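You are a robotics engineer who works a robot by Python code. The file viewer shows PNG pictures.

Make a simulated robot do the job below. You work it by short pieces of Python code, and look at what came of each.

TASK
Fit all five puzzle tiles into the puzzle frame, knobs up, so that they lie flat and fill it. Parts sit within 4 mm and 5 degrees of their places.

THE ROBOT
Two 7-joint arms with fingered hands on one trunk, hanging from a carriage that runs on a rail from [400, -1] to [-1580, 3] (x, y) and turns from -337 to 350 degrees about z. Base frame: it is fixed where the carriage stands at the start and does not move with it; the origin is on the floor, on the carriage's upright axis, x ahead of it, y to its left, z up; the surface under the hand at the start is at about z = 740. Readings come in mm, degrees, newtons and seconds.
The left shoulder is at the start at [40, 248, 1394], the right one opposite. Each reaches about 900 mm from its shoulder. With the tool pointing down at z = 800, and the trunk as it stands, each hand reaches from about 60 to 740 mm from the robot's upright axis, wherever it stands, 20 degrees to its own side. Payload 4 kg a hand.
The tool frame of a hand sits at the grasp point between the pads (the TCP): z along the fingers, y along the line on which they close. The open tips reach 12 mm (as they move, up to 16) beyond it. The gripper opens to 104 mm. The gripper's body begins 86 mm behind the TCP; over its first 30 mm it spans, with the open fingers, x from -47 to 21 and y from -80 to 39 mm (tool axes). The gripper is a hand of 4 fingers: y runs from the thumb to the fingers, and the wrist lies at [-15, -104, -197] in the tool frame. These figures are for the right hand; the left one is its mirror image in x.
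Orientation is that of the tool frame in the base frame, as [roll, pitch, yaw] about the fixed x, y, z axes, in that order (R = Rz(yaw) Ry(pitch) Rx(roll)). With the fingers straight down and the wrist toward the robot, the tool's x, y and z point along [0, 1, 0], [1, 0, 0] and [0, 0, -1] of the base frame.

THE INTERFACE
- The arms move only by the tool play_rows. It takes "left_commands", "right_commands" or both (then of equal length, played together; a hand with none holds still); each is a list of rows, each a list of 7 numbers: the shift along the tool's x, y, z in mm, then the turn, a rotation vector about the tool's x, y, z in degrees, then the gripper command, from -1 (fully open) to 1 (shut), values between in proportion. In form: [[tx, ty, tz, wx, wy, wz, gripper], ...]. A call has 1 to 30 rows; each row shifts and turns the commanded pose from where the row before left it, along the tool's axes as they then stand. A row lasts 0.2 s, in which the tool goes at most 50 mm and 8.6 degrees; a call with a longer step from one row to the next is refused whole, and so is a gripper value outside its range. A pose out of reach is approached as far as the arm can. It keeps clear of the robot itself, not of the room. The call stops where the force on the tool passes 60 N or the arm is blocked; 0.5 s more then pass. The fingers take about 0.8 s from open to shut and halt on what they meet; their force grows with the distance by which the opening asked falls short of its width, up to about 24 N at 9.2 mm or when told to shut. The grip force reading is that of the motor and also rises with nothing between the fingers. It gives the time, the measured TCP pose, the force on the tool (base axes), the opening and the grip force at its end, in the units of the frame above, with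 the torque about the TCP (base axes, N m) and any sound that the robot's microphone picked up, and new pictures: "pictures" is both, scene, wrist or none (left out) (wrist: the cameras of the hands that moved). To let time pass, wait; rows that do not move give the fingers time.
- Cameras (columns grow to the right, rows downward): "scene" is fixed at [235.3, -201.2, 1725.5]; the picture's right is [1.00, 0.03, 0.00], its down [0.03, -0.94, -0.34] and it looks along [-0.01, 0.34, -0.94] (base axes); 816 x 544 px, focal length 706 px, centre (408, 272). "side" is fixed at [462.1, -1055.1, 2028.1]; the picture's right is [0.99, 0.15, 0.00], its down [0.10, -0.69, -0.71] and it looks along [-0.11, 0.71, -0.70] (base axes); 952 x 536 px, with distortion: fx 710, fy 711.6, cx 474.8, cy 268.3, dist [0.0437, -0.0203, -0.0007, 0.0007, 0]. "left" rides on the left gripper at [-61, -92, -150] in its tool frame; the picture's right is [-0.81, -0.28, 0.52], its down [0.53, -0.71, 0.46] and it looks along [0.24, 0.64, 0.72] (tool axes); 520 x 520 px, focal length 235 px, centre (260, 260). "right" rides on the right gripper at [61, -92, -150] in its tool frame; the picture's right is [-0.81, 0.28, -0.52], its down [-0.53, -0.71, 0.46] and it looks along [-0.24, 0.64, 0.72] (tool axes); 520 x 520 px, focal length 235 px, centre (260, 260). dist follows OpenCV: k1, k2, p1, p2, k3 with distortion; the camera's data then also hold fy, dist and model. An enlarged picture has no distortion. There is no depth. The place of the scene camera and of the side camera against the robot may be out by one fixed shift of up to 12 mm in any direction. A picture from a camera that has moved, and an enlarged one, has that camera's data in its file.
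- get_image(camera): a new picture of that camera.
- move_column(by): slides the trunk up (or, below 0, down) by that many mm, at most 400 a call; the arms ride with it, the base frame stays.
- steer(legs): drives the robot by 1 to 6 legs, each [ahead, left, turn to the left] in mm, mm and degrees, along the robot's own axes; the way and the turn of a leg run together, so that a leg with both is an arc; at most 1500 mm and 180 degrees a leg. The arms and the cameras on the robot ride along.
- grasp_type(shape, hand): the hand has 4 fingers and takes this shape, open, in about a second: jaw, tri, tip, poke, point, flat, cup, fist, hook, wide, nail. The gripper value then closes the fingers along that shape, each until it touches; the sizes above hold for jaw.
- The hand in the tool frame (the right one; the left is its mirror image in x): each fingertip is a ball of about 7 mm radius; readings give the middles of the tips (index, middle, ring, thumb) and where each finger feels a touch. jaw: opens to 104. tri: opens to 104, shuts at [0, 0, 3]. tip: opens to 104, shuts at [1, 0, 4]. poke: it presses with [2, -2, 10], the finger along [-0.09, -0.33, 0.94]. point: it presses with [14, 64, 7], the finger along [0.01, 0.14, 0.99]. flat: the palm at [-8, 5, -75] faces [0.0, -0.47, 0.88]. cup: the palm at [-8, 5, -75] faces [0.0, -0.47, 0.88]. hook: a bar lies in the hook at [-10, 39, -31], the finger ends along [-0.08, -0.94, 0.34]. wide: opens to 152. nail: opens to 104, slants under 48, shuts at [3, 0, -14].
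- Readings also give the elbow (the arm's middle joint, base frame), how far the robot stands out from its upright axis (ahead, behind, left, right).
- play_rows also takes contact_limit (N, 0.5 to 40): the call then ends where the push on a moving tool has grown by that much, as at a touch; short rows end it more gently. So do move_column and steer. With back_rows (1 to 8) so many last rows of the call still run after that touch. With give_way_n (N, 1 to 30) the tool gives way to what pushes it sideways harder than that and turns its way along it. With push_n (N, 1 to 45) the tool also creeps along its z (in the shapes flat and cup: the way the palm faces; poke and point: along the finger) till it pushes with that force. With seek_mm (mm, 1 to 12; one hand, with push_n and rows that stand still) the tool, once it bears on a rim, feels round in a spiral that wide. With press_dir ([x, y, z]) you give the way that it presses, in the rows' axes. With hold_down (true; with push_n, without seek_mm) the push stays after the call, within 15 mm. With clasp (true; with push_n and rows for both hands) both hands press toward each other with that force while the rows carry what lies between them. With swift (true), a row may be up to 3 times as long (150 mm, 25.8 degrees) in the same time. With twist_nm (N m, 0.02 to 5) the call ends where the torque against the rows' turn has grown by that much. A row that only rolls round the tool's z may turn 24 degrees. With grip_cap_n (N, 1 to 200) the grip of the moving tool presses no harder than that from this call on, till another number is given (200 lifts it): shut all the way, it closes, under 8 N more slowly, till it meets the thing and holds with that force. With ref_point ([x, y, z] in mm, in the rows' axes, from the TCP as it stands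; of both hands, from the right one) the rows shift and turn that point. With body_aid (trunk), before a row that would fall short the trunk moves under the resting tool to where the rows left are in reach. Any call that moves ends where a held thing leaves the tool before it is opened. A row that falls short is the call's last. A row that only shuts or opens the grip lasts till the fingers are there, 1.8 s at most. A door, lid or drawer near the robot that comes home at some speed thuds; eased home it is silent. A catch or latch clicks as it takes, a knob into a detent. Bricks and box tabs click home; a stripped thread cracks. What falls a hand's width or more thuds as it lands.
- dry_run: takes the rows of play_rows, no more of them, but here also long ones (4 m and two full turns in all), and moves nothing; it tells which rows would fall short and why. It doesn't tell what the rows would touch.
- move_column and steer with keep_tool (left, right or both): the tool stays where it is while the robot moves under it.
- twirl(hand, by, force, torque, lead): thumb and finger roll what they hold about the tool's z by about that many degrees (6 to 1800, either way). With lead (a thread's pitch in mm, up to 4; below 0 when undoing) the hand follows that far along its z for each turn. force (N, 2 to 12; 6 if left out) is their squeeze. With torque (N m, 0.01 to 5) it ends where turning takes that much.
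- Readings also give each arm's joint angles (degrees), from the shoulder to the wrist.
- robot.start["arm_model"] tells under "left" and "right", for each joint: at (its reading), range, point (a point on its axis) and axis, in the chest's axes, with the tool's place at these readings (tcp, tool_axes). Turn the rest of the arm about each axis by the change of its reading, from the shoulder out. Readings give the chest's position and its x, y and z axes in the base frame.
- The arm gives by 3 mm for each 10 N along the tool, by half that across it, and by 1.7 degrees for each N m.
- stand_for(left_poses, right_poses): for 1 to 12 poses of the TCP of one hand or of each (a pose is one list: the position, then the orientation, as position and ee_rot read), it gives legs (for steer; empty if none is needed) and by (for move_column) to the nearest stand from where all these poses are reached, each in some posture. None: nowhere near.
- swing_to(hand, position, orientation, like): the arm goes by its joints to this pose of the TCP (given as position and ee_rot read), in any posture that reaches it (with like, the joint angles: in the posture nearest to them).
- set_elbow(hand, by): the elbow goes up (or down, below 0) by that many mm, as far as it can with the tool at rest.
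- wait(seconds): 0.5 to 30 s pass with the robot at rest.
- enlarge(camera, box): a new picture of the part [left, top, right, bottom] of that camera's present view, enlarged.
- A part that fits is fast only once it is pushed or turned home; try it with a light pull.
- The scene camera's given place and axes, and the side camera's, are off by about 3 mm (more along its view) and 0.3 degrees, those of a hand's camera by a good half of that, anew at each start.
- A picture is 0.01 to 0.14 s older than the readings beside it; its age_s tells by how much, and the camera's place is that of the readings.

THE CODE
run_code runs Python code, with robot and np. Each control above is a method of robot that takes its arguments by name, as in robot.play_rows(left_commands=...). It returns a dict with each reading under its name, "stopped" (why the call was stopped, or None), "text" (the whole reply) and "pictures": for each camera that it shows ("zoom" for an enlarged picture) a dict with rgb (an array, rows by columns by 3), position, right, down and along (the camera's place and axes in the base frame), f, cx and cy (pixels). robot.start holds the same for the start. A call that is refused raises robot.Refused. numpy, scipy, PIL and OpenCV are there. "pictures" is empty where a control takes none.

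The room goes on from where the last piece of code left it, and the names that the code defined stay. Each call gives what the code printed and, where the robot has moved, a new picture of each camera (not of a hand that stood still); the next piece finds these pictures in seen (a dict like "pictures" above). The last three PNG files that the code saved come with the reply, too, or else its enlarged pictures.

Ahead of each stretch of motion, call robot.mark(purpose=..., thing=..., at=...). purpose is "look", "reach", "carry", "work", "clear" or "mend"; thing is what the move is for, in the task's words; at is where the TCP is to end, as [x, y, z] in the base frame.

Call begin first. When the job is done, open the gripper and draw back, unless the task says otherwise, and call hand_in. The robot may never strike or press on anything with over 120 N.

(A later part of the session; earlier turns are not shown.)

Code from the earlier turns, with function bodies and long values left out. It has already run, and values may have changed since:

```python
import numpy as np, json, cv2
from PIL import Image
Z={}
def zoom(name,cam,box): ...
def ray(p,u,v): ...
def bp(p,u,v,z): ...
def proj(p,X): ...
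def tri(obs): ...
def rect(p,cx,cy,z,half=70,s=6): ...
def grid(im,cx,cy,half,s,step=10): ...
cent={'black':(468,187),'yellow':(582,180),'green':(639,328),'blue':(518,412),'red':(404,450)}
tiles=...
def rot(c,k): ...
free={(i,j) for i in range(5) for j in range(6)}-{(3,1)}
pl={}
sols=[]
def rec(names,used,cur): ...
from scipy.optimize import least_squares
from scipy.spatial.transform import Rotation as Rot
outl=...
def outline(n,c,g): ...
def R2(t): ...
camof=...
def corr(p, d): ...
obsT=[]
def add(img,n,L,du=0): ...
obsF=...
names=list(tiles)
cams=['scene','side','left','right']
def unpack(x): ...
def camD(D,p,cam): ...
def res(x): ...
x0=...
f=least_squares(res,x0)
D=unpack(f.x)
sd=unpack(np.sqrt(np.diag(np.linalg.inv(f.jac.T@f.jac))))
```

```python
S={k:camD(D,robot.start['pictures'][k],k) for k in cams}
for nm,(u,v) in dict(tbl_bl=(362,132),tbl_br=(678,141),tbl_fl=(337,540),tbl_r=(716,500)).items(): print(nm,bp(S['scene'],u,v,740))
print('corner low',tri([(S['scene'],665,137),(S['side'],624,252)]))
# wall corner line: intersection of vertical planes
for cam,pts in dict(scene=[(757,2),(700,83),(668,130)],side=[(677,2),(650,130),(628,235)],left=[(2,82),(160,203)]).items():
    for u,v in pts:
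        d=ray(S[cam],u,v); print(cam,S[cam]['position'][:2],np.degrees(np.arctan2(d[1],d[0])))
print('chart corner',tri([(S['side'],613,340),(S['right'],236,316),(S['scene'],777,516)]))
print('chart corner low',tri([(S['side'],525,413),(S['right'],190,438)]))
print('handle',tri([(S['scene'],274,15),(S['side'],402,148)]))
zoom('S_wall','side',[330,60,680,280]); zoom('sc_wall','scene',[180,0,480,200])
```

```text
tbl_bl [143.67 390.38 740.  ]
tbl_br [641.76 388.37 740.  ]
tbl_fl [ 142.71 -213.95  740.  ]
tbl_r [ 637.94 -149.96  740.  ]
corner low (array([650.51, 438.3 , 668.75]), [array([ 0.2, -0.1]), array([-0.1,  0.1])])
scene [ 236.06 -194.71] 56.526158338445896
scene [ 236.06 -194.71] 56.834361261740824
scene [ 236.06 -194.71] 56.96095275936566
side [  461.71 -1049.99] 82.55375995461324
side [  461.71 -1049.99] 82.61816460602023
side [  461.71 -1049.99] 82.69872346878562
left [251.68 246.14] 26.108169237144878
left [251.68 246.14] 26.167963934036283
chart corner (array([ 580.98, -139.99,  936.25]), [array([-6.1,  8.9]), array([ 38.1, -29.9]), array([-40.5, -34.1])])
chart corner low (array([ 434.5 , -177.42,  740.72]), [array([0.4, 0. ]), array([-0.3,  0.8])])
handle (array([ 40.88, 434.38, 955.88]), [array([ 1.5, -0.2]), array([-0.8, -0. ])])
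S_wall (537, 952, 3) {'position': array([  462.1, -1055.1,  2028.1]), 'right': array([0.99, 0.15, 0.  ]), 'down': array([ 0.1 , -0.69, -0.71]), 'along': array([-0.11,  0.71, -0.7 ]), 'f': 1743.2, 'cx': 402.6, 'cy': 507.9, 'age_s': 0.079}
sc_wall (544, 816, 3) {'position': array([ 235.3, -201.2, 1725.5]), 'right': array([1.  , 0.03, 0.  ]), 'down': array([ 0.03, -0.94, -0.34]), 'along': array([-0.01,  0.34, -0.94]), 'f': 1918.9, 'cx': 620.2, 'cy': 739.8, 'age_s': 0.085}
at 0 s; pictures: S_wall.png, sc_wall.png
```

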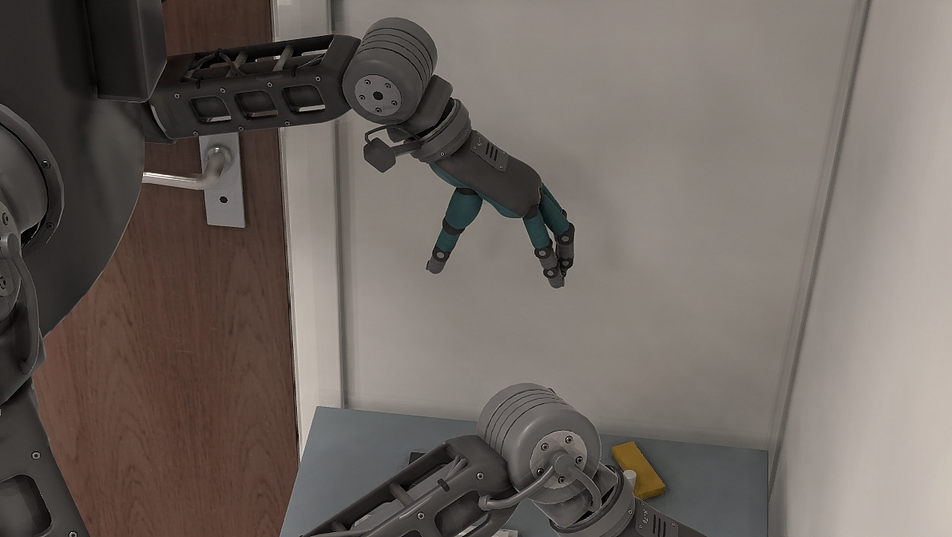

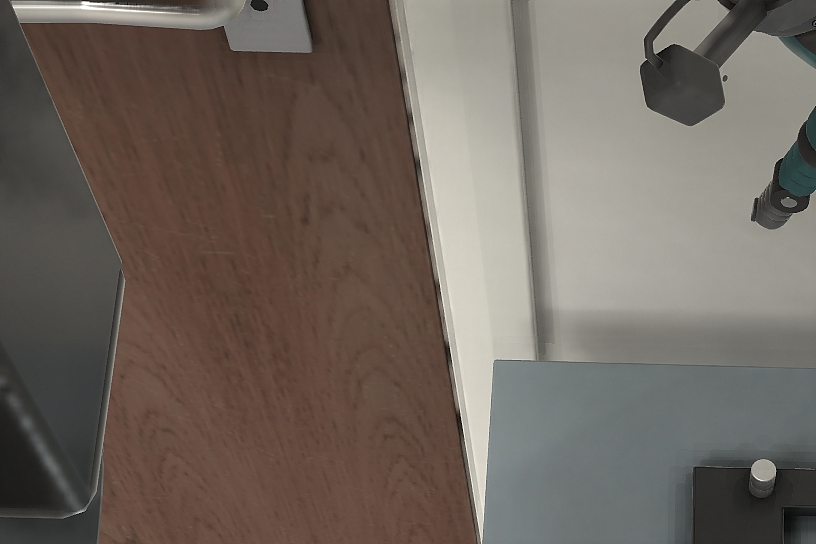

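```python
print('door bottom',bp(S['scene'],215,255,0),bp(S['scene'],352,257,0),bp(S['side'],230,348,0),bp(S['side'],320,357,0))
print('plate corner',tri([(camD(D,Z['sc_wall'],'scene'),312,52),(camD(D,Z['S_wall'],'side'),245,227)]))
print('plate key',tri([(camD(D,Z['sc_wall'],'scene'),259,4),(camD(D,Z['S_wall'],'side'),223,199)]))
print('L thumb',tri([(camD(D,Z['sc_wall'],'scene'),771,216),(camD(D,Z['S_wall'],'side'),436,265)]))
print('L cam',tri([(camD(D,Z['sc_wall'],'scene'),682,86),(camD(D,Z['S_wall'],'side'),379,154)]))
print('chart top',tri([(S['side'],613,340),(S['scene'],777,516)]))
AM=robot.start['arm_model']
def fk(h,q,chest=np.array([-0.1,1.0,1394.5]),CR=np.eye(3)):
    m=AM[h]; R=np.eye(3); t=np.zeros(3); pts=[]
    for i in range(7):
        p=np.array(m['point'][i]); a=np.array(m['axis'][i]); a=a/np.linalg.norm(a)
        pts.append(chest+CR@(R@p+t))
        Ri=Rot.from_rotvec(a*np.radians(q[i]-m['at'][i])).as_matrix()
        t=R@(p-Ri@p)+t; R=R@Ri
    return chest+CR@(R@np.array(m['tcp'])+t), CR@R@np.array(m['tool_axes']).T, np.array(pts)
def Rdown(psi):
    # psi: heading of tool y (thumb->fingers) in the base frame
    return Rot.from_euler('xyz',[180,0,90+psi],degrees=True).as_matrix()
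def rows_between(p0,R0,p1,R1,n,g):
    rv=Rot.from_matrix(R0.T@R1).as_rotvec()/n; rows=[];R=R0.copy()
    for i in range(n):
        rows.append([*(R.T@((np.array(p1)-p0)/n)),*np.degrees(rv),g]); R=R@Rot.from_rotvec(rv).as_matrix()
    return [[float(a) for a in r] for r in rows]
st=robot.start
pL=np.array(st['left_position']);RL=Rot.from_euler('xyz',st['left_ee_rot'],degrees=True).as_matrix()
r=robot.dry_run(left_commands=rows_between(pL,RL,[298,306,770],Rdown(80),10,0))
print(r)
```

```text
door bottom [-290.81  456.2     0.  ] [ 66.89 460.98   0.  ] [-672.53  448.32    0.  ] [-336.9   455.79    0.  ]
plate corner (array([ 61.07, 448.01, 931.58]), [array([-0.6,  0.1]), array([ 0.3, -0. ])])
plate key (array([ 40.16, 447.73, 965.37]), [array([-1.6,  0.2]), array([ 0.8, -0. ])])
L thumb (array([ 285.54,  301.02, 1013.  ]), [array([ 1.5, -0.7]), array([-0.7,  0.3])])
L cam (array([ 242.94,  238.46, 1174.15]), [array([-0.6,  0.3]), array([ 0.2, -0.1])])
chart top (array([ 584.37, -175.07, 1005.61]), [array([ 0.1, -0.1]), array([-0.3,  0.1])])
{'stopped': None, 'text': 'every row is in reach\nleft fingertips at the last pose, as now bent (base frame): [[314.0, 361.0, 767.0], [297.0, 365.0, 766.0], [281.0, 369.0, 770.0], [288.0, 247.0, 768.0]]', 'every row is in reach': '', 'left fingertips at the last pose, as now bent (base frame)': [[314.0, 361.0, 767.0], [297.0, 365.0, 766.0], [281.0, 369.0, 770.0], [288.0, 247.0, 768.0]], 'pictures': {}}
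at 0 s; pictures: scene, side
```

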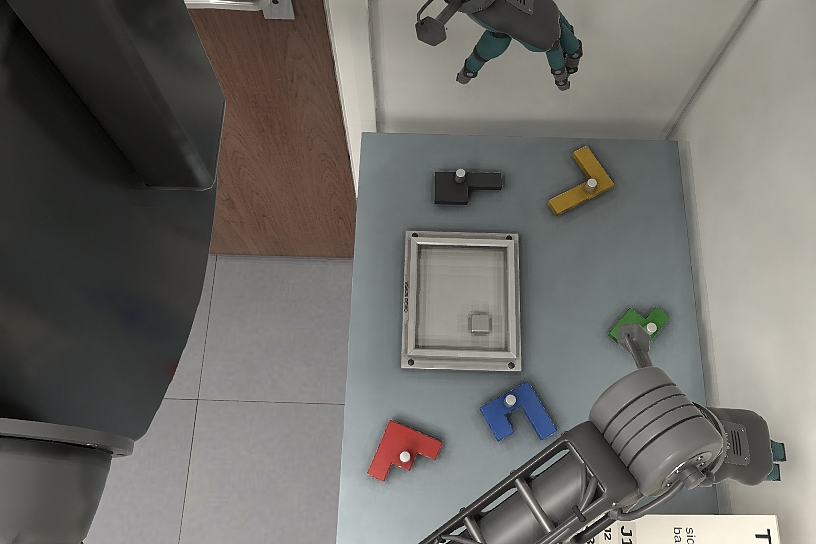

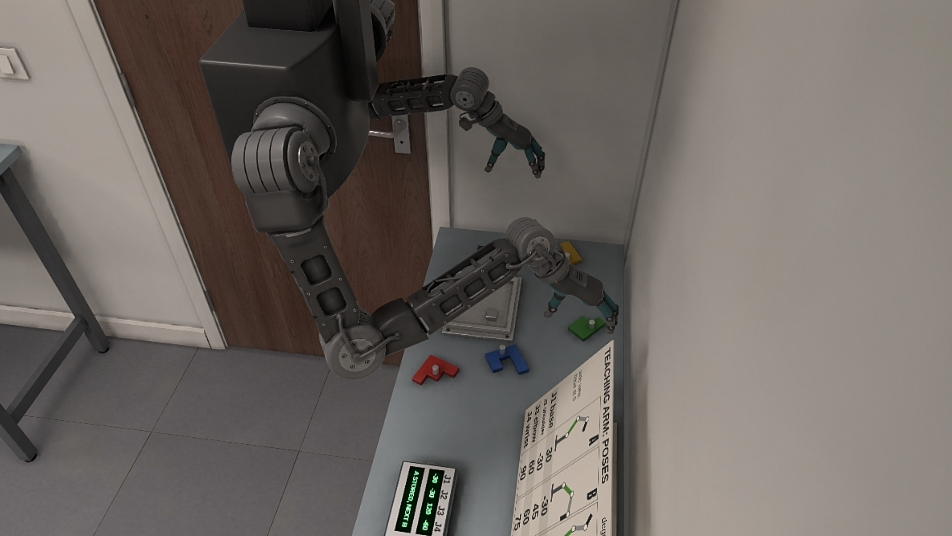

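```python
from scipy.interpolate import PchipInterpolator
last={k:v for k,v in robot.start.items()}
LOG=[]
def pose(h,r=None):
    r=r or last
    return np.array(r[h+'_position'],float),Rot.from_euler('xyz',r[h+'_ee_rot'],degrees=True).as_matrix()
def psi_of(R): return np.degrees(np.arctan2(R[1,1],R[0,1]))
def upd(r,show=True):
    global last
    last={**last,**r}; LOG.append({k:v for k,v in r.items() if k!='pictures'})
    if show: print(r['text'])
    return r
def gv(w): return float(np.clip(1-2*w/104,-1,1))
def to_rows(p0,R0,Ps,Rs,Gs):
    rows=[];p=np.array(p0,float);R=R0
    for P,Q,g in zip(Ps,Rs,Gs):
        rows.append([float(a) for a in (*(R.T@(P-p)),*np.degrees(Rot.from_matrix(R.T@Q).as_rotvec()),g)]); p=np.array(P,float);R=Q
    return rows
def path(h,wps,g0,vmax=38,wmax=7.5,start=None,nmin=2):
    # wps: list of (pos, psi, grip); smooth, shape-keeping curve with eased ends
    p0,R0=start or pose(h); ps0=psi_of(R0)
    K=np.array([[*p0,ps0,g0]]+[[*w[0],w[1],w[2]] for w in wps],float)
    d=np.maximum(np.linalg.norm(np.diff(K[:,:3],axis=0),axis=1)/vmax,np.abs(np.diff(K[:,3]))/wmax)
    s=np.r_[0,np.cumsum(np.maximum(d,0.3))]; F=PchipInterpolator(s,K,axis=0)
    tilt=Rot.from_matrix(Rdown(ps0).T@R0).as_rotvec()
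    n=max(nmin,int(np.ceil(s[-1])))
    while True:
        w=np.ones(n)
        if n>=5: w[0]=w[-1]=.4; w[1]=w[-2]=.8
        elif n>=3: w[0]=w[-1]=.6
        t=np.cumsum(w)/w.sum(); V=F(t*s[-1])
        Rs=[Rdown(v[3])@Rot.from_rotvec(tilt*(1-a)).as_matrix() for v,a in zip(V,t)]
        rows=to_rows(p0,R0,V[:,:3],Rs,np.clip(V[:,4],-1,1)); A=np.array(rows)
        if np.linalg.norm(A[:,:3],axis=1).max()<=min(49,vmax*1.25) and np.linalg.norm(A[:,3:6],axis=1).max()<=8.4: return rows
        n+=1
def play(h,rows,**kw): return upd(robot.play_rows(**{h+'_commands':rows},**kw))
T=D['T']
robot.mark(purpose='reach',thing='red puzzle tile',at=[227.6,-109.4,766])
upd(robot.grasp_type(shape='tri',hand='right'))
rows=path('right',[([300,-109,885],0,gv(50)),([227.6,-109.4,810],0,gv(40))],-1)
print(len(rows),robot.dry_run(right_commands=rows)['text'])
```

```text
time_s: 0.9
left_position: [343.2, 305.8, 1010.3]
left_ee_rot: [180.0, -0.1, 89.9]
left_force: [0.0, 0.2, -0.4]
left_wrist_torque: [0.01, 0.01, 0.01]
left_width: 103.5
left_finger_force: 0.1
left_shape: jaw
left_fingertips: [[-5.2, 58.3, 3.0], [11.3, 59.6, 4.3], [28.5, 60.5, 0.4], [-0.1, -59.3, 2.2]]
left_joint angles: [-33.6, 21.3, 10.7, 141.5, 18.1, -71.2, 10.7]
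left_elbow: [-100.0, 370.5, 1128.4]
right_position: [519.1, -108.4, 982.9]
right_ee_rot: [-179.9, 0.0, 90.0]
right_force: [-0.1, 0.6, 0.2]
right_wrist_torque: [0.0, -0.02, -0.02]
right_width: 102.1
right_finger_force: 0.0
right_shape: tri
right_fingertips: [[8.8, 57.8, 2.8], [-9.7, 59.4, 4.1], [-25.6, -6.9, -50.2], [-0.2, -59.1, 1.8]]
right_joint angles: [12.9, 15.8, -32.2, 107.7, -0.4, -79.1, 35.5]
right_elbow: [136.1, -324.4, 1094.2]
trunk travel left (down, up): [-516.0, 247.0]
robot x, y, heading: [-0.1, -1.9, 0.1]
stands out: [595.0, 166.0, 440.0, 393.0]
chest position: [-0.1, 1.0, 1394.5]
chest axes: [[1.0, 0.0, 0.0], [0.0, 1.0, 0.0], [0.0, 0.0, 1.0]]
10 every row is in reach
right fingertips at the last pose, as now bent (base frame): [[286.0, -102.0, 807.0], [287.0, -119.0, 806.0], [221.0, -135.0, 860.0], [169.0, -110.0, 808.0]]
at 1 s; pictures: scene, side
```

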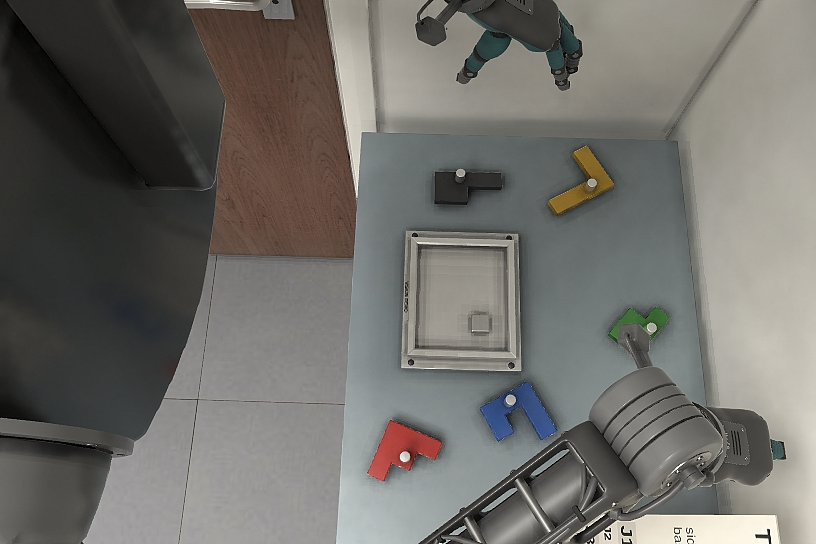

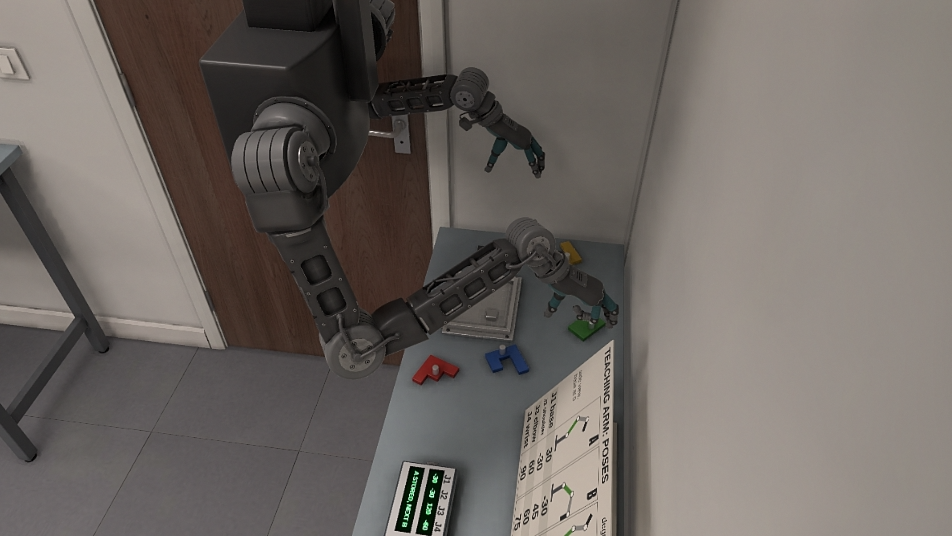

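```python
r=play('right',rows)
```

```text
time_s: 3.4
left_position: [343.1, 305.8, 1010.3]
left_ee_rot: [180.0, -0.1, 89.9]
left_force: [-1.1, 0.0, 0.0]
left_wrist_torque: [0.01, 0.01, 0.02]
left_width: 103.5
left_finger_force: 0.1
left_shape: jaw
left_fingertips: [[-5.2, 58.3, 3.0], [11.3, 59.6, 4.3], [28.5, 60.5, 0.4], [-0.1, -59.3, 2.2]]
left_joint angles: [-33.7, 21.3, 10.7, 141.4, 18.1, -71.2, 10.7]
left_elbow: [-100.0, 370.5, 1128.4]
right_position: [225.1, -109.7, 810.0]
right_ee_rot: [-179.9, 0.0, 90.0]
right_force: [-0.1, -0.8, 0.3]
right_wrist_torque: [-0.01, 0.02, 0.02]
right_width: 40.5
right_finger_force: 0.2
right_shape: tri
right_fingertips: [[8.9, 25.8, 3.9], [-9.6, 26.6, 3.3], [-24.6, -7.6, -55.8], [-0.8, -28.6, 3.2]]
right_joint angles: [-30.2, 27.6, -42.9, 115.3, -37.4, -54.9, 65.3]
right_elbow: [-87.0, -381.3, 1124.6]
right joints allow a turn about the tool's z of: [70.0, -300.0]
trunk travel left (down, up): [-516.0, 247.0]
robot x, y, heading: [-0.1, -1.9, 0.1]
stands out: [419.0, 167.0, 440.0, 458.0]
chest position: [-0.1, 1.0, 1394.6]
chest axes: [[1.0, 0.0, 0.0], [0.0, 1.0, 0.0], [0.0, 0.0, 1.0]]
at 3 s; pictures: scene, right, side
```

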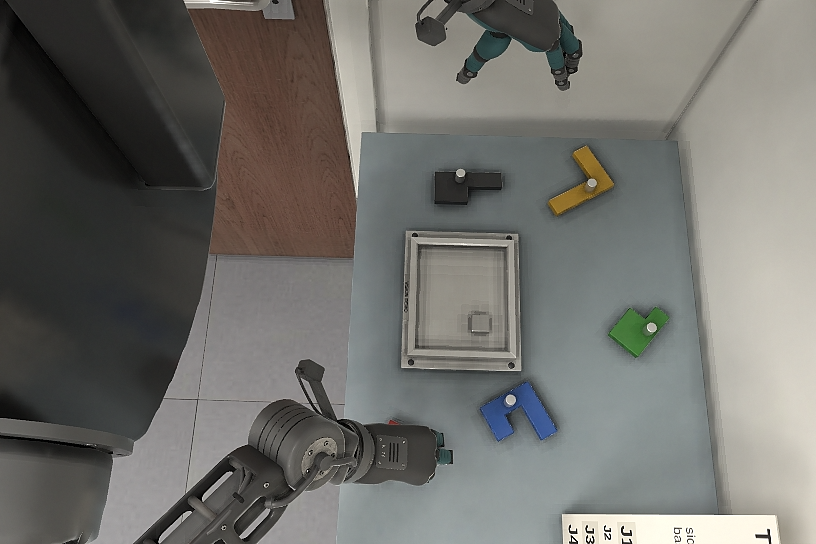

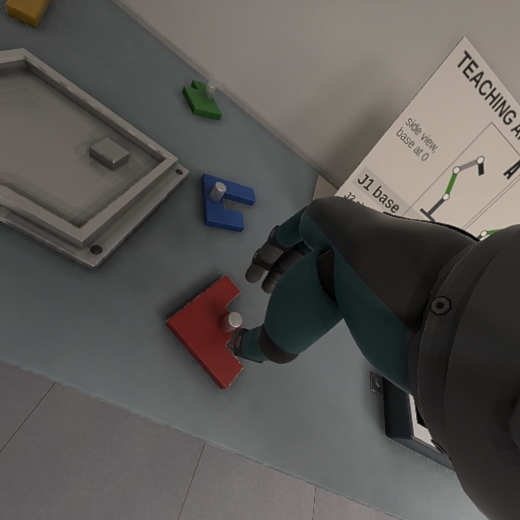

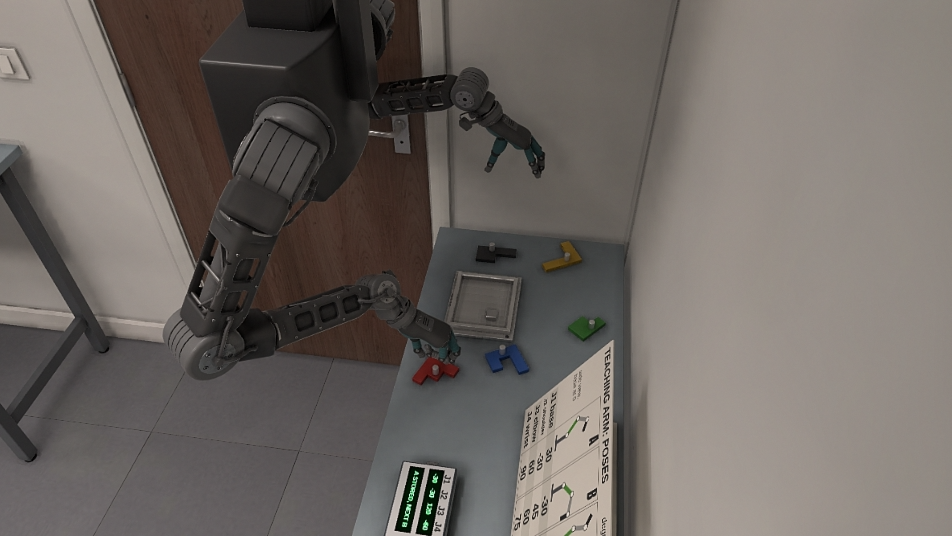

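```python
zoom('R1_r','right',[150,255,290,395]); zoom('R1_f','right',[0,40,230,270]); zoom('R1_bg','right',[130,70,300,240])
print(robot.get_image(camera='right')['text'])
```

```text
R1_r (520, 520, 3) {'position': array([132.8, -46.9, 959.9]), 'right': array([ 0.28, -0.81,  0.52]), 'down': array([-0.71, -0.53, -0.46]), 'along': array([ 0.65, -0.24, -0.72]), 'f': 871.5, 'cx': 408.6, 'cy': 18.6, 'age_s': 0.04}
R1_f (520, 520, 3) {'position': array([132.8, -46.9, 959.9]), 'right': array([ 0.28, -0.81,  0.52]), 'down': array([-0.71, -0.53, -0.46]), 'along': array([ 0.65, -0.24, -0.72]), 'f': 530.5, 'cx': 587.8, 'cy': 497.4, 'age_s': 0.04}
R1_bg (520, 520, 3) {'position': array([132.8, -46.9, 959.9]), 'right': array([ 0.28, -0.81,  0.52]), 'down': array([-0.71, -0.53, -0.46]), 'along': array([ 0.65, -0.24, -0.72]), 'f': 717.7, 'cx': 397.6, 'cy': 581.2, 'age_s': 0.04}
taken
at 3 s; pictures: R1_r.png, R1_f.png, R1_bg.png
```

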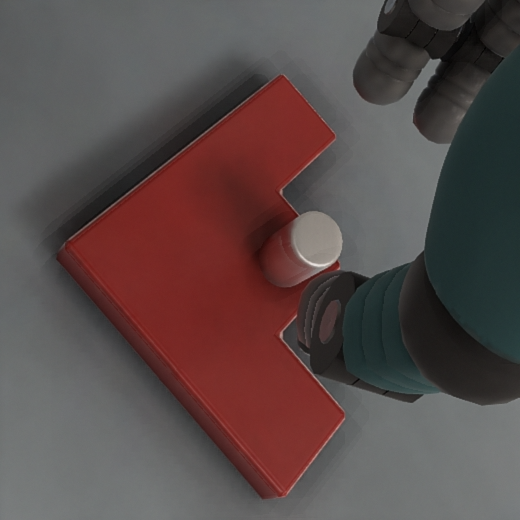

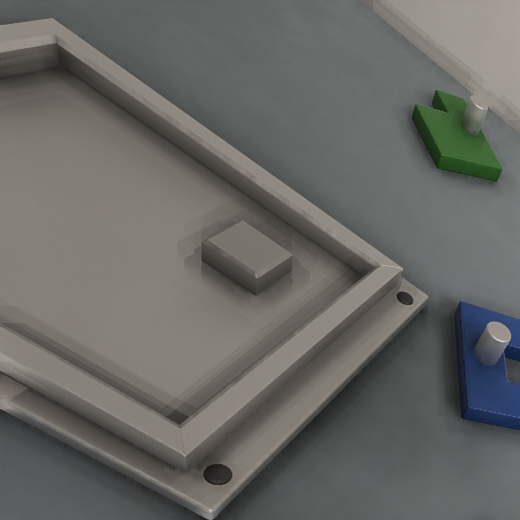

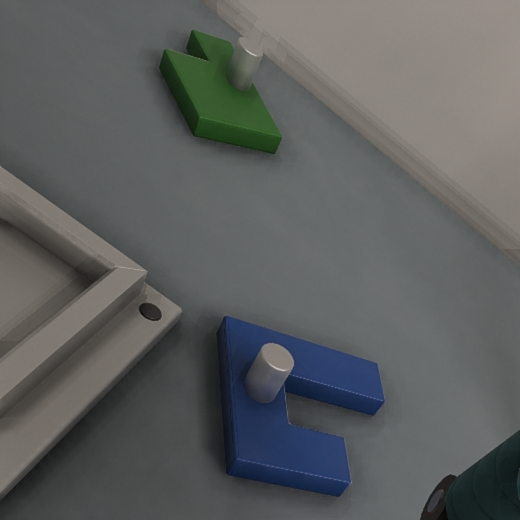

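```python
np.set_printoptions(precision=3,suppress=True,linewidth=160)
def camB(p): return np.stack([p['right'],p['down'],p['along']],1)
HC={}
for h in('left','right'):
    p0,R0=pose(h,robot.start); c=robot.start['pictures'][h]
    HC[h]=(R0.T@(c['position']-p0),R0.T@camB(c)); print(HC[h])
def tcp_from(h,c):
    R=camB(c)@np.linalg.inv(HC[h][1]); U,_,Vt=np.linalg.svd(R);R=U@Vt
    return c['position']-R@HC[h][0],R
for c in (seen['right'],Z['R1_r']):
    p,R=tcp_from('right',c); print(c['position'],p,Rot.from_matrix(R).as_euler('xyz',degrees=True))
camof.update(R1_r='right',R1_f='right',R1_bg='right')
add('R1_r','red',{'k':(317,238),(0,3):(66,244),(3,3):(283,73),(3,2):(336,136),(2,2):(281,191),(1,1):(279,335),(1,0):(346,416),(0,0):(284,495)})
add('R1_bg','blue',{'k':(277,357),(3,3):(226,316),(3,0):(378,364),(2,0):(384,400),(1,2):(289,425),(1,1):(344,438),(0,1):(350,481),(0,3):(234,459)})
add('R1_bg','green',{'k':(251,44),(3,1):(192,31),(2,1):(209,59),(2,2):(165,50),(0,2):(199,118),(0,0):(281,135)})
obsF+=[('R1_f','o',1,1,52,18),('R1_f','o',1,-1,402,268),('R1_f','o',-1,-1,186,455),('R1_f','s',1,-1,405,298),('R1_f','s',-1,-1,218,474),('R1_bg','o',1,-1,147,270),('R1_bg','s',1,-1,150,312)]
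f=least_squares(res,f.x); D=unpack(f.x)
print(np.sqrt(np.mean(f.fun**2)))
sd=unpack(np.sqrt(np.diag(np.linalg.inv(f.jac.T@f.jac))))
for k in D: print(k,D[k],'+-',sd[k])
for o,rr in zip(obsT+obsF,f.fun[:2*(len(obsT)+len(obsF))].reshape(-1,2)*1.5):
    if o[0].startswith('R'): print(o,rr.round(1))
```

```text
(array([ -59.898,  -90.795, -149.405]), array([[-0.811,  0.531,  0.243],
       [-0.274, -0.714,  0.644],
       [ 0.516,  0.456,  0.725]]))
(array([  61.   ,  -91.761, -149.24 ]), array([[-0.81 , -0.534, -0.242],
       [ 0.276, -0.712,  0.646],
       [-0.517,  0.456,  0.724]]))
[132.8 -46.9 959.9] [ 224.472 -108.101  810.688] [-179.98     0.057   89.967]
[132.8 -46.9 959.9] [ 224.472 -108.101  810.688] [-179.98     0.057   89.967]
0.8207011433613967
c 26.050769771210504 +- 0.04295592372774933
g 0.9262190201940492 +- 0.05026240276320941
zt 749.3494390014683 +- 1.0403259685146877
hk 20.42329635512607 +- 0.26844533906227114
F [301.115 116.181  -0.163] +- [1.014 0.882 0.068]
ow [75.305 88.435] +- [0.159 0.172]
zo 758.3155952122232 +- 1.0960172242638875
sw [70.274 96.435] +- [0.158 0.189]
zs 746.3611499707554 +- 1.1148454438215039
shift [-0.691  3.334 -4.593] +- [2.493 2.47  2.676]
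T {'black': array([297.579, 307.097,   0.183]), 'yellow': array([494.026, 295.781,  30.131]), 'green': array([563.604,  73.855,  49.297]), 'blue': array([365.995, -32.102,  29.458]), 'red': array([ 226.301, -110.411,  -21.45 ])} +- {'black': array([1.03 , 0.931, 0.185]), 'yellow': array([1.062, 0.972, 0.164]), 'green': array([1.044, 0.948, 0.14 ]), 'blue': array([1.023, 0.896, 0.115]), 'red': array([1.01 , 0.887, 0.134])}
C {'scene': array([ 0.505, -1.264,  2.614, -0.062, -0.118,  0.084]), 'side': array([-0.711,  0.685, -2.065, -0.053, -0.16 ,  0.048]), 'left': array([-1.083,  0.912, -1.313, -0.074, -0.012,  0.067]), 'right': array([ 1.068,  0.366,  2.498, -0.088, -0.054,  0.062])} +- {'scene': array([1.82 , 1.802, 2.42 , 0.112, 0.105, 0.054]), 'side': array([1.871, 1.875, 2.524, 0.094, 0.091, 0.114]), 'left': array([0.889, 0.884, 1.144, 0.085, 0.089, 0.072]), 'right': array([0.883, 0.88 , 1.145, 0.05 , 0.078, 0.033])}
('R_g', 'green', (3, 0), 329, 85) [-3.  -2.6]
('R_g', 'green', (3, 1), 206, 98) [-0.4 -0.8]
('R_g', 'green', (2, 1), 228, 190) [ 2.8 -0.8]
('R_g', 'green', (2, 2), 86, 214) [ 0.4 -2. ]
('R_g', 'green', (0, 2), 137, 408) [-2.1  2.9]
('R_g', 'green', (0, 0), 406, 346) [-0.5  1.9]
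('R_g', 'green', 'k', 301, 185) [-0.1 -0.1]
('R_b', 'blue', 'k', 110, 329) [1.  0.3]
('R_b', 'blue', (3, 3), 104, 124) [ 0.7 -0.1]
('R_b', 'blue', (3, 0), 480, 50) [0.8 0.8]
('R_b', 'blue', (2, 0), 470, 156) [-0.2  0.4]
('R_b', 'blue', (2, 2), 213, 217) [0.9 0.7]
('R_b', 'blue', (1, 2), 184, 374) [ 1. -5.]
('R_b', 'blue', (1, 1), 330, 322) [-2.   4.7]
('R_b', 'blue', (0, 1), 308, 461) [0.4 0.1]
('R1_r', 'red', 'k', 317, 238) [0.6 0.2]
('R1_r', 'red', (0, 3), 66, 244) [-0.  -0.7]
('R1_r', 'red', (3, 3), 283, 73) [-0.2 -0.2]
('R1_r', 'red', (3, 2), 336, 136) [1.4 0.1]
('R1_r', 'red', (2, 2), 281, 191) [-2.6 -0.4]
('R1_r', 'red', (1, 1), 279, 335) [-1.  -1.2]
('R1_r', 'red', (1, 0), 346, 416) [ 0.7 -2.3]
('R1_r', 'red', (0, 0), 284, 495) [-1.   1.4]
('R1_bg', 'blue', 'k', 277, 357) [ 0.8 -0.3]
('R1_bg', 'blue', (3, 3), 226, 316) [-1.  -1.1]
('R1_bg', 'blue', (3, 0), 378, 364) [-0.4 -0.5]
('R1_bg', 'blue', (2, 0), 384, 400) [1.2 2.2]
('R1_bg', 'blue', (1, 2), 289, 425) [-0.7 -1.4]
('R1_bg', 'blue', (1, 1), 344, 438) [-0.2 -0.7]
('R1_bg', 'blue', (0, 1), 350, 481) [1.1 2.3]
('R1_bg', 'blue', (0, 3), 234, 459) [ 1.6 -0. ]
('R1_bg', 'green', 'k', 251, 44) [-0.5  2.4]
('R1_bg', 'green', (3, 1), 192, 31) [-0.4 -1.9]
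('R1_bg', 'green', (2, 1), 209, 59) [0.1 2.8]
('R1_bg', 'green', (2, 2), 165, 50) [-1.  -1.8]
('R1_bg', 'green', (0, 2), 199, 118) [ 0.4 -1.1]
('R1_bg', 'green', (0, 0), 281, 135) [1.7 2.3]
('R1_f', 'o', 1, 1, 52, 18) [ 0.3 -0.1]
('R1_f', 'o', 1, -1, 402, 268) [0.6 0.1]
('R1_f', 'o', -1, -1, 186, 455) [-0.2  0.3]
('R1_f', 's', 1, -1, 405, 298) [0.3 0.3]
('R1_f', 's', -1, -1, 218, 474) [0.3 0.5]
('R1_bg', 'o', 1, -1, 147, 270) [0.1 1. ]
('R1_bg', 's', 1, -1, 150, 312) [ 0.8 -0.1]
at 3 s; pictures: none, as the robot has not moved
```

```python
zoom('R1_t','right',[225,240,315,330])
def draw(p,pts,col=(0,255,0),im=None,closed=True):
    im=p['rgb'].copy() if im is None else im
    uv=proj(p,np.array(pts))-0.5
    cv2.polylines(im,[np.round(uv*16).astype(np.int32)],closed,col,1,cv2.LINE_AA,4); return im
def circ(p,X,rad,col,im):
    d=X-p['position']; d/=np.linalg.norm(d); a=np.cross(d,[0,0,1.]);a/=np.linalg.norm(a);b=np.cross(d,a)
    t=np.linspace(0,2*np.pi,40); return draw(p,X+rad*(np.outer(np.cos(t),a)+np.outer(np.sin(t),b)),col,im)
q=camD(D,Z['R1_t'],'right'); im=q['rgb'].copy()
p,R=pose('right')
for t in last['right_fingertips']:
    im=circ(q,p+R@np.array(t),7,(0,255,0),im)
    im=circ(q,np.array([224.8,-107.9,809.9])+R@np.array(t),7,(255,255,0),im)
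Image.fromarray(cv2.resize(im,None,fx=1.7,fy=1.7,interpolation=cv2.INTER_CUBIC)).save('ov.png')
q=camD(D,Z['R1_r'],'right')
print('red bottom corner', [ (z,proj(q,[*(D['T']['red'][:2]+R2(D['T']['red'][2])@outline('red',26,.9)[7]),z]).round(1)) for z in (741,739,737,735)])
q=camD(D,Z['R1_f'],'right')
for z in (748,746,744): print(z,bp(q,256,293,z),bp(q,203,261,z),bp(q,293,271,z),bp(q,63,68,z))
```

```text
R1_t (520, 520, 3) {'position': array([132.8, -46.9, 959.9]), 'right': array([ 0.276, -0.81 ,  0.518]), 'down': array([-0.713, -0.533, -0.456]), 'along': array([ 0.645, -0.243, -0.724]), 'f': 1355.7, 'cx': 202.2, 'cy': 115.6, 'age_s': 0.04}
red bottom corner [(741, array([ 58.1, 252.8])), (739, array([ 56.2, 254.9])), (737, array([ 54.4, 257.1])), (735, array([ 52.5, 259.2]))]
748 [314.439  64.421 748.   ] [313.242  87.911 748.   ] [339.07   63.133 748.   ] [364.614 191.335 748.   ]
746 [316.15   65.494 746.   ] [314.941  89.208 746.   ] [341.014  64.194 746.   ] [366.801 193.615 746.   ]
744 [317.86   66.568 744.   ] [316.64   90.504 744.   ] [342.958  65.256 744.   ] [368.988 195.895 744.   ]
at 3 s; pictures: R1_t.png, ov.png
```

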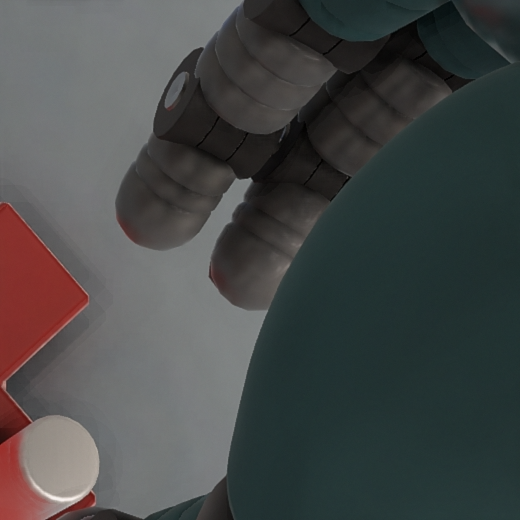

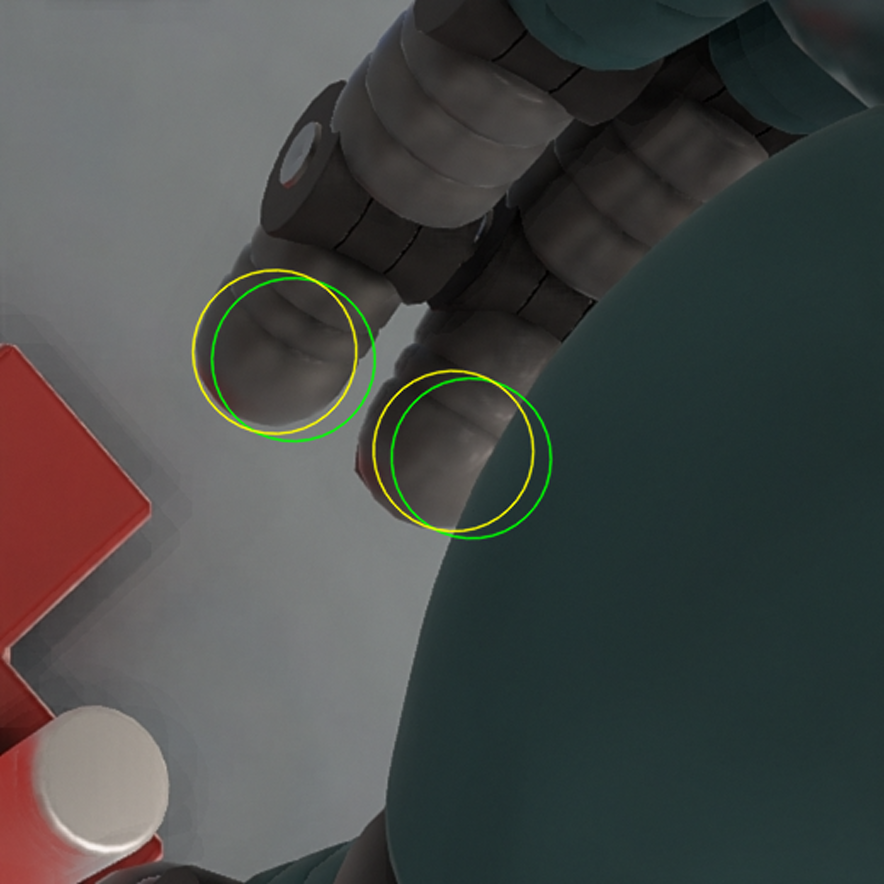

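```python
NOM={'right':np.array([61,-92,-150.]),'left':np.array([-61,-92,-150.])}
def cpose(h,c=None):
    c=c or robot.get_image(camera=h)['pictures'][h]
    R=camB(c)@np.linalg.inv(HC[h][1]); U,_,Vt=np.linalg.svd(R);R=U@Vt
    return c['position']-R@NOM[h],R
# mount rotation from the mean of the readings so far
Bs=[HC['right'][1],pose('right')[1].T@camB(Z['R1_r'])]
print(Bs)
cp=cpose('right'); print(cp[0],psi_of(cp[1]))
rows=path('right',[([225.9,-110.2,790],0,gv(38)),([225.9,-110.2,764.5],0,gv(34))],gv(40),vmax=14,start=cp)
print(np.array(rows))
r=play('right',rows)
cp=cpose('right'); print(cp[0],psi_of(cp[1]))
zoom('R2_r','right',[170,220,330,380])
```

```text
[array([[-0.81 , -0.534, -0.242],
       [ 0.276, -0.712,  0.646],
       [-0.517,  0.456,  0.724]]), array([[-0.81 , -0.534, -0.243],
       [ 0.275, -0.712,  0.646],
       [-0.518,  0.457,  0.723]])]
[ 224.711 -108.102  809.928] -0.03348089755830037
[[-1.232  0.707  8.468 -0.004  0.011 -0.02   0.245]
 [-0.845  0.49  14.166 -0.006  0.018 -0.014  0.276]
 [ 0.007  0.003 14.228 -0.006  0.018  0.     0.317]
 [ 0.002  0.001  8.567 -0.004  0.011  0.     0.346]]
time_s: 4.7
left_position: [343.2, 305.8, 1010.2]
left_ee_rot: [180.0, -0.1, 89.9]
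left_force: [0.7, -0.8, -0.5]
left_wrist_torque: [-0.05, 0.04, 0.0]
left_width: 103.5
left_finger_force: 0.0
left_shape: jaw
left_fingertips: [[-5.2, 58.3, 3.0], [11.3, 59.6, 4.3], [28.5, 60.5, 0.4], [-0.1, -59.3, 2.2]]
left_joint angles: [-33.7, 21.3, 10.7, 141.5, 18.1, -71.2, 10.7]
left_elbow: [-100.0, 370.5, 1128.4]
right_position: [228.3, -110.7, 767.0]
right_ee_rot: [-179.9, 0.0, 90.0]
right_force: [0.0, -0.8, 0.3]
right_wrist_torque: [-0.01, 0.02, 0.02]
right_width: 33.0
right_finger_force: 0.1
right_shape: tri
right_fingertips: [[9.3, 23.8, 4.3], [-9.8, 23.6, 4.2], [-25.0, -7.0, -55.0], [0.5, -24.9, 2.4]]
right_joint angles: [-27.7, 25.6, -43.2, 106.1, -39.5, -49.7, 69.3]
right_elbow: [-77.3, -369.9, 1116.1]
right joints allow a turn about the tool's z of: [70.0, -100.0]
trunk travel left (down, up): [-516.0, 247.0]
robot x, y, heading: [-0.1, -1.9, 0.1]
stands out: [419.0, 166.0, 440.0, 447.0]
chest position: [-0.0, 1.0, 1394.5]
chest axes: [[1.0, 0.0, 0.0001], [0.0, 1.0, 0.0], [-0.0001, 0.0, 1.0]]
[ 229.044 -111.223  765.034] -0.07191050201477914
R2_r (520, 520, 3) {'position': array([137.3, -50. , 915.1]), 'right': array([ 0.275, -0.81 ,  0.517]), 'down': array([-0.713, -0.533, -0.455]), 'along': array([ 0.644, -0.244, -0.725]), 'f': 762.6, 'cx': 292.5, 'cy': 130.0, 'age_s': 0.036}
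at 5 s; pictures: scene, right, side, R2_r.png
```

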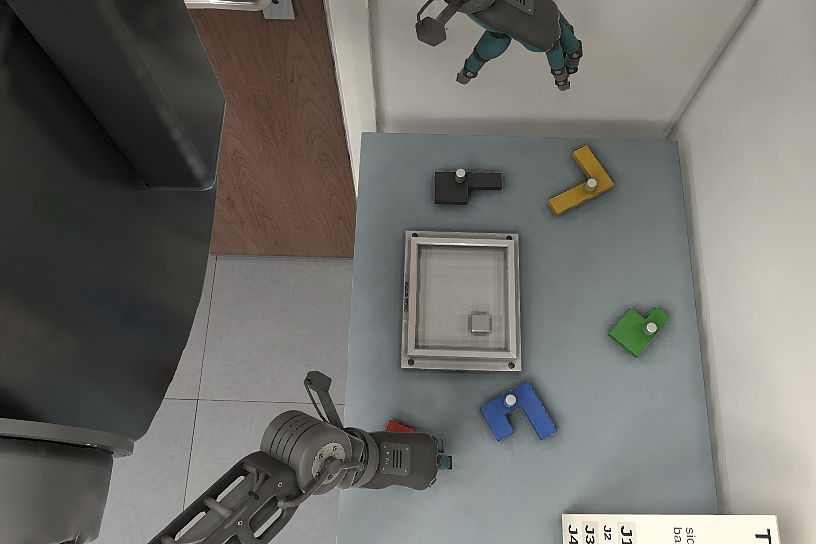

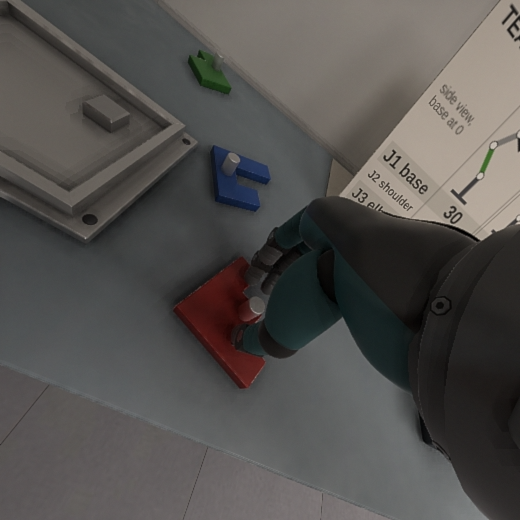

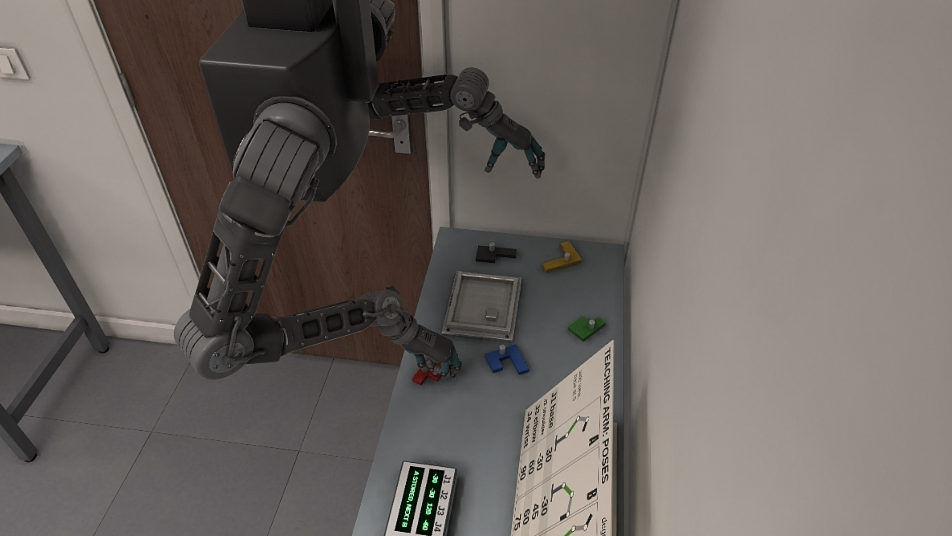

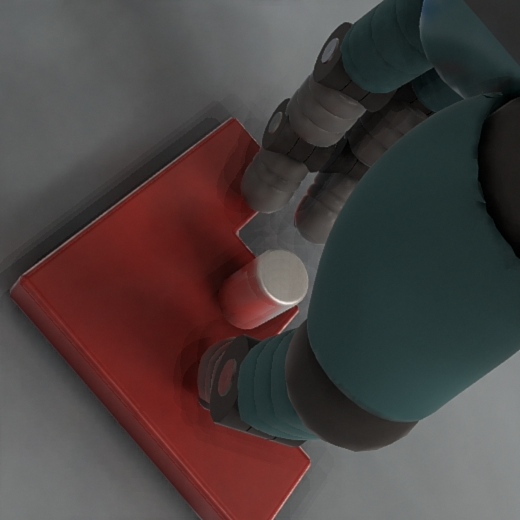

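```python
def tileX(n,T,c,zt,hk=20.3,cc=26.03,g=.9):
    if c=='k': return np.array([T[0],T[1],zt+hk])
    return np.array([*(T[:2]+R2(T[2])@outline(n,cc,g)[outl[n].index(c)]),zt])
q=camD(D,Z['R2_r'],'right')
ob={'k':(283,278),(0,3):(20,277),(3,3):(234,117),(2,2):(238,232),(1,0):(310,460),(2,1):(299,307)}
def rr(d):
    q2=dict(q);q2['position']=q['position']+d
    return np.concatenate([proj(q2,tileX('red',D['T']['red'],c,D['zt']))-uv for c,uv in ob.items()])
ff=least_squares(rr,np.zeros(3));print(ff.x,ff.fun)
zoom('R2_f','right',[0,10,240,250])
```

```text
[-1.238  0.319  0.441] [-0.302 -1.963  0.925  1.241  0.258 -0.399 -3.428  0.299  1.552  0.025  0.705  0.76 ]
R2_f (520, 520, 3) {'position': array([137.3, -50. , 915.1]), 'right': array([ 0.275, -0.81 ,  0.517]), 'down': array([-0.713, -0.533, -0.455]), 'along': array([ 0.644, -0.244, -0.725]), 'f': 508.4, 'cx': 563.3, 'cy': 541.7, 'age_s': 0.036}
at 5 s; pictures: R2_f.png
```

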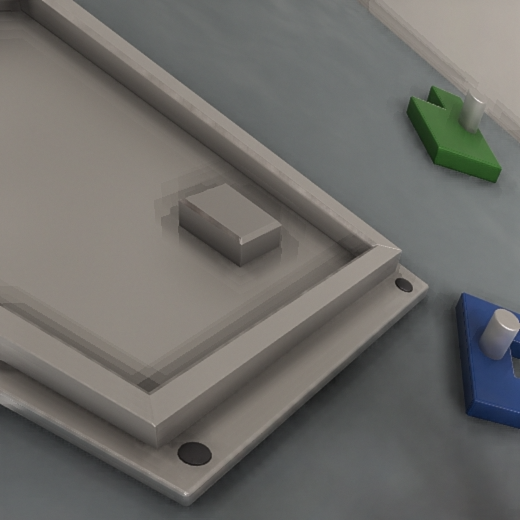

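```python
r=play('right',[[0.3,-1.5,0.5,0,0,0,gv(26)],[0,0,0,0,0,0,1]],grip_cap_n=14)
zoom('R3_r','right',[170,220,330,380])
```

```text
time_s: 6.4
left_position: [343.0, 305.9, 1010.2]
left_ee_rot: [180.0, -0.1, 89.9]
left_force: [0.6, 0.4, 1.1]
left_wrist_torque: [-0.01, -0.05, 0.0]
left_width: 103.5
left_finger_force: 0.0
left_shape: jaw
left_fingertips: [[-5.2, 58.3, 3.0], [11.3, 59.6, 4.3], [28.5, 60.5, 0.4], [-0.1, -59.3, 2.2]]
left_joint angles: [-33.6, 21.3, 10.7, 141.5, 18.1, -71.2, 10.7]
left_elbow: [-100.0, 370.5, 1128.4]
right_position: [227.2, -110.9, 765.0]
right_ee_rot: [-179.9, 0.0, 90.0]
right_force: [-0.1, 0.2, -0.6]
right_wrist_torque: [-0.01, -0.02, 0.0]
right_width: 7.7
right_finger_force: 10.1
right_shape: tri
right_fingertips: [[7.8, 8.3, 4.2], [-8.8, 8.7, 3.2], [-25.0, -7.1, -57.1], [-0.4, -13.2, 3.1]]
right_touch: [[4.9, 4.2, 4.6], [-5.5, 4.6, 3.1], -, [0.7, -7.6, 3.2]]
right_joint angles: [-27.8, 25.6, -43.2, 105.9, -39.6, -49.5, 69.5]
right_elbow: [-79.2, -368.2, 1117.9]
right joints allow a turn about the tool's z of: [70.0, -100.0]
trunk travel left (down, up): [-516.0, 247.0]
robot x, y, heading: [-0.1, -1.9, 0.1]
stands out: [419.0, 166.0, 440.0, 447.0]
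chest position: [-0.2, 1.0, 1394.4]
chest axes: [[1.0, 0.0, -0.0001], [0.0, 1.0, 0.0], [0.0001, 0.0, 1.0]]
R3_r (520, 520, 3) {'position': array([135.3, -49.9, 912.3]), 'right': array([ 0.275, -0.811,  0.517]), 'down': array([-0.714, -0.532, -0.454]), 'along': array([ 0.643, -0.244, -0.725]), 'f': 762.6, 'cx': 292.5, 'cy': 130.0, 'age_s': 0.024}
at 6 s; pictures: scene, right, side, R3_r.png
```

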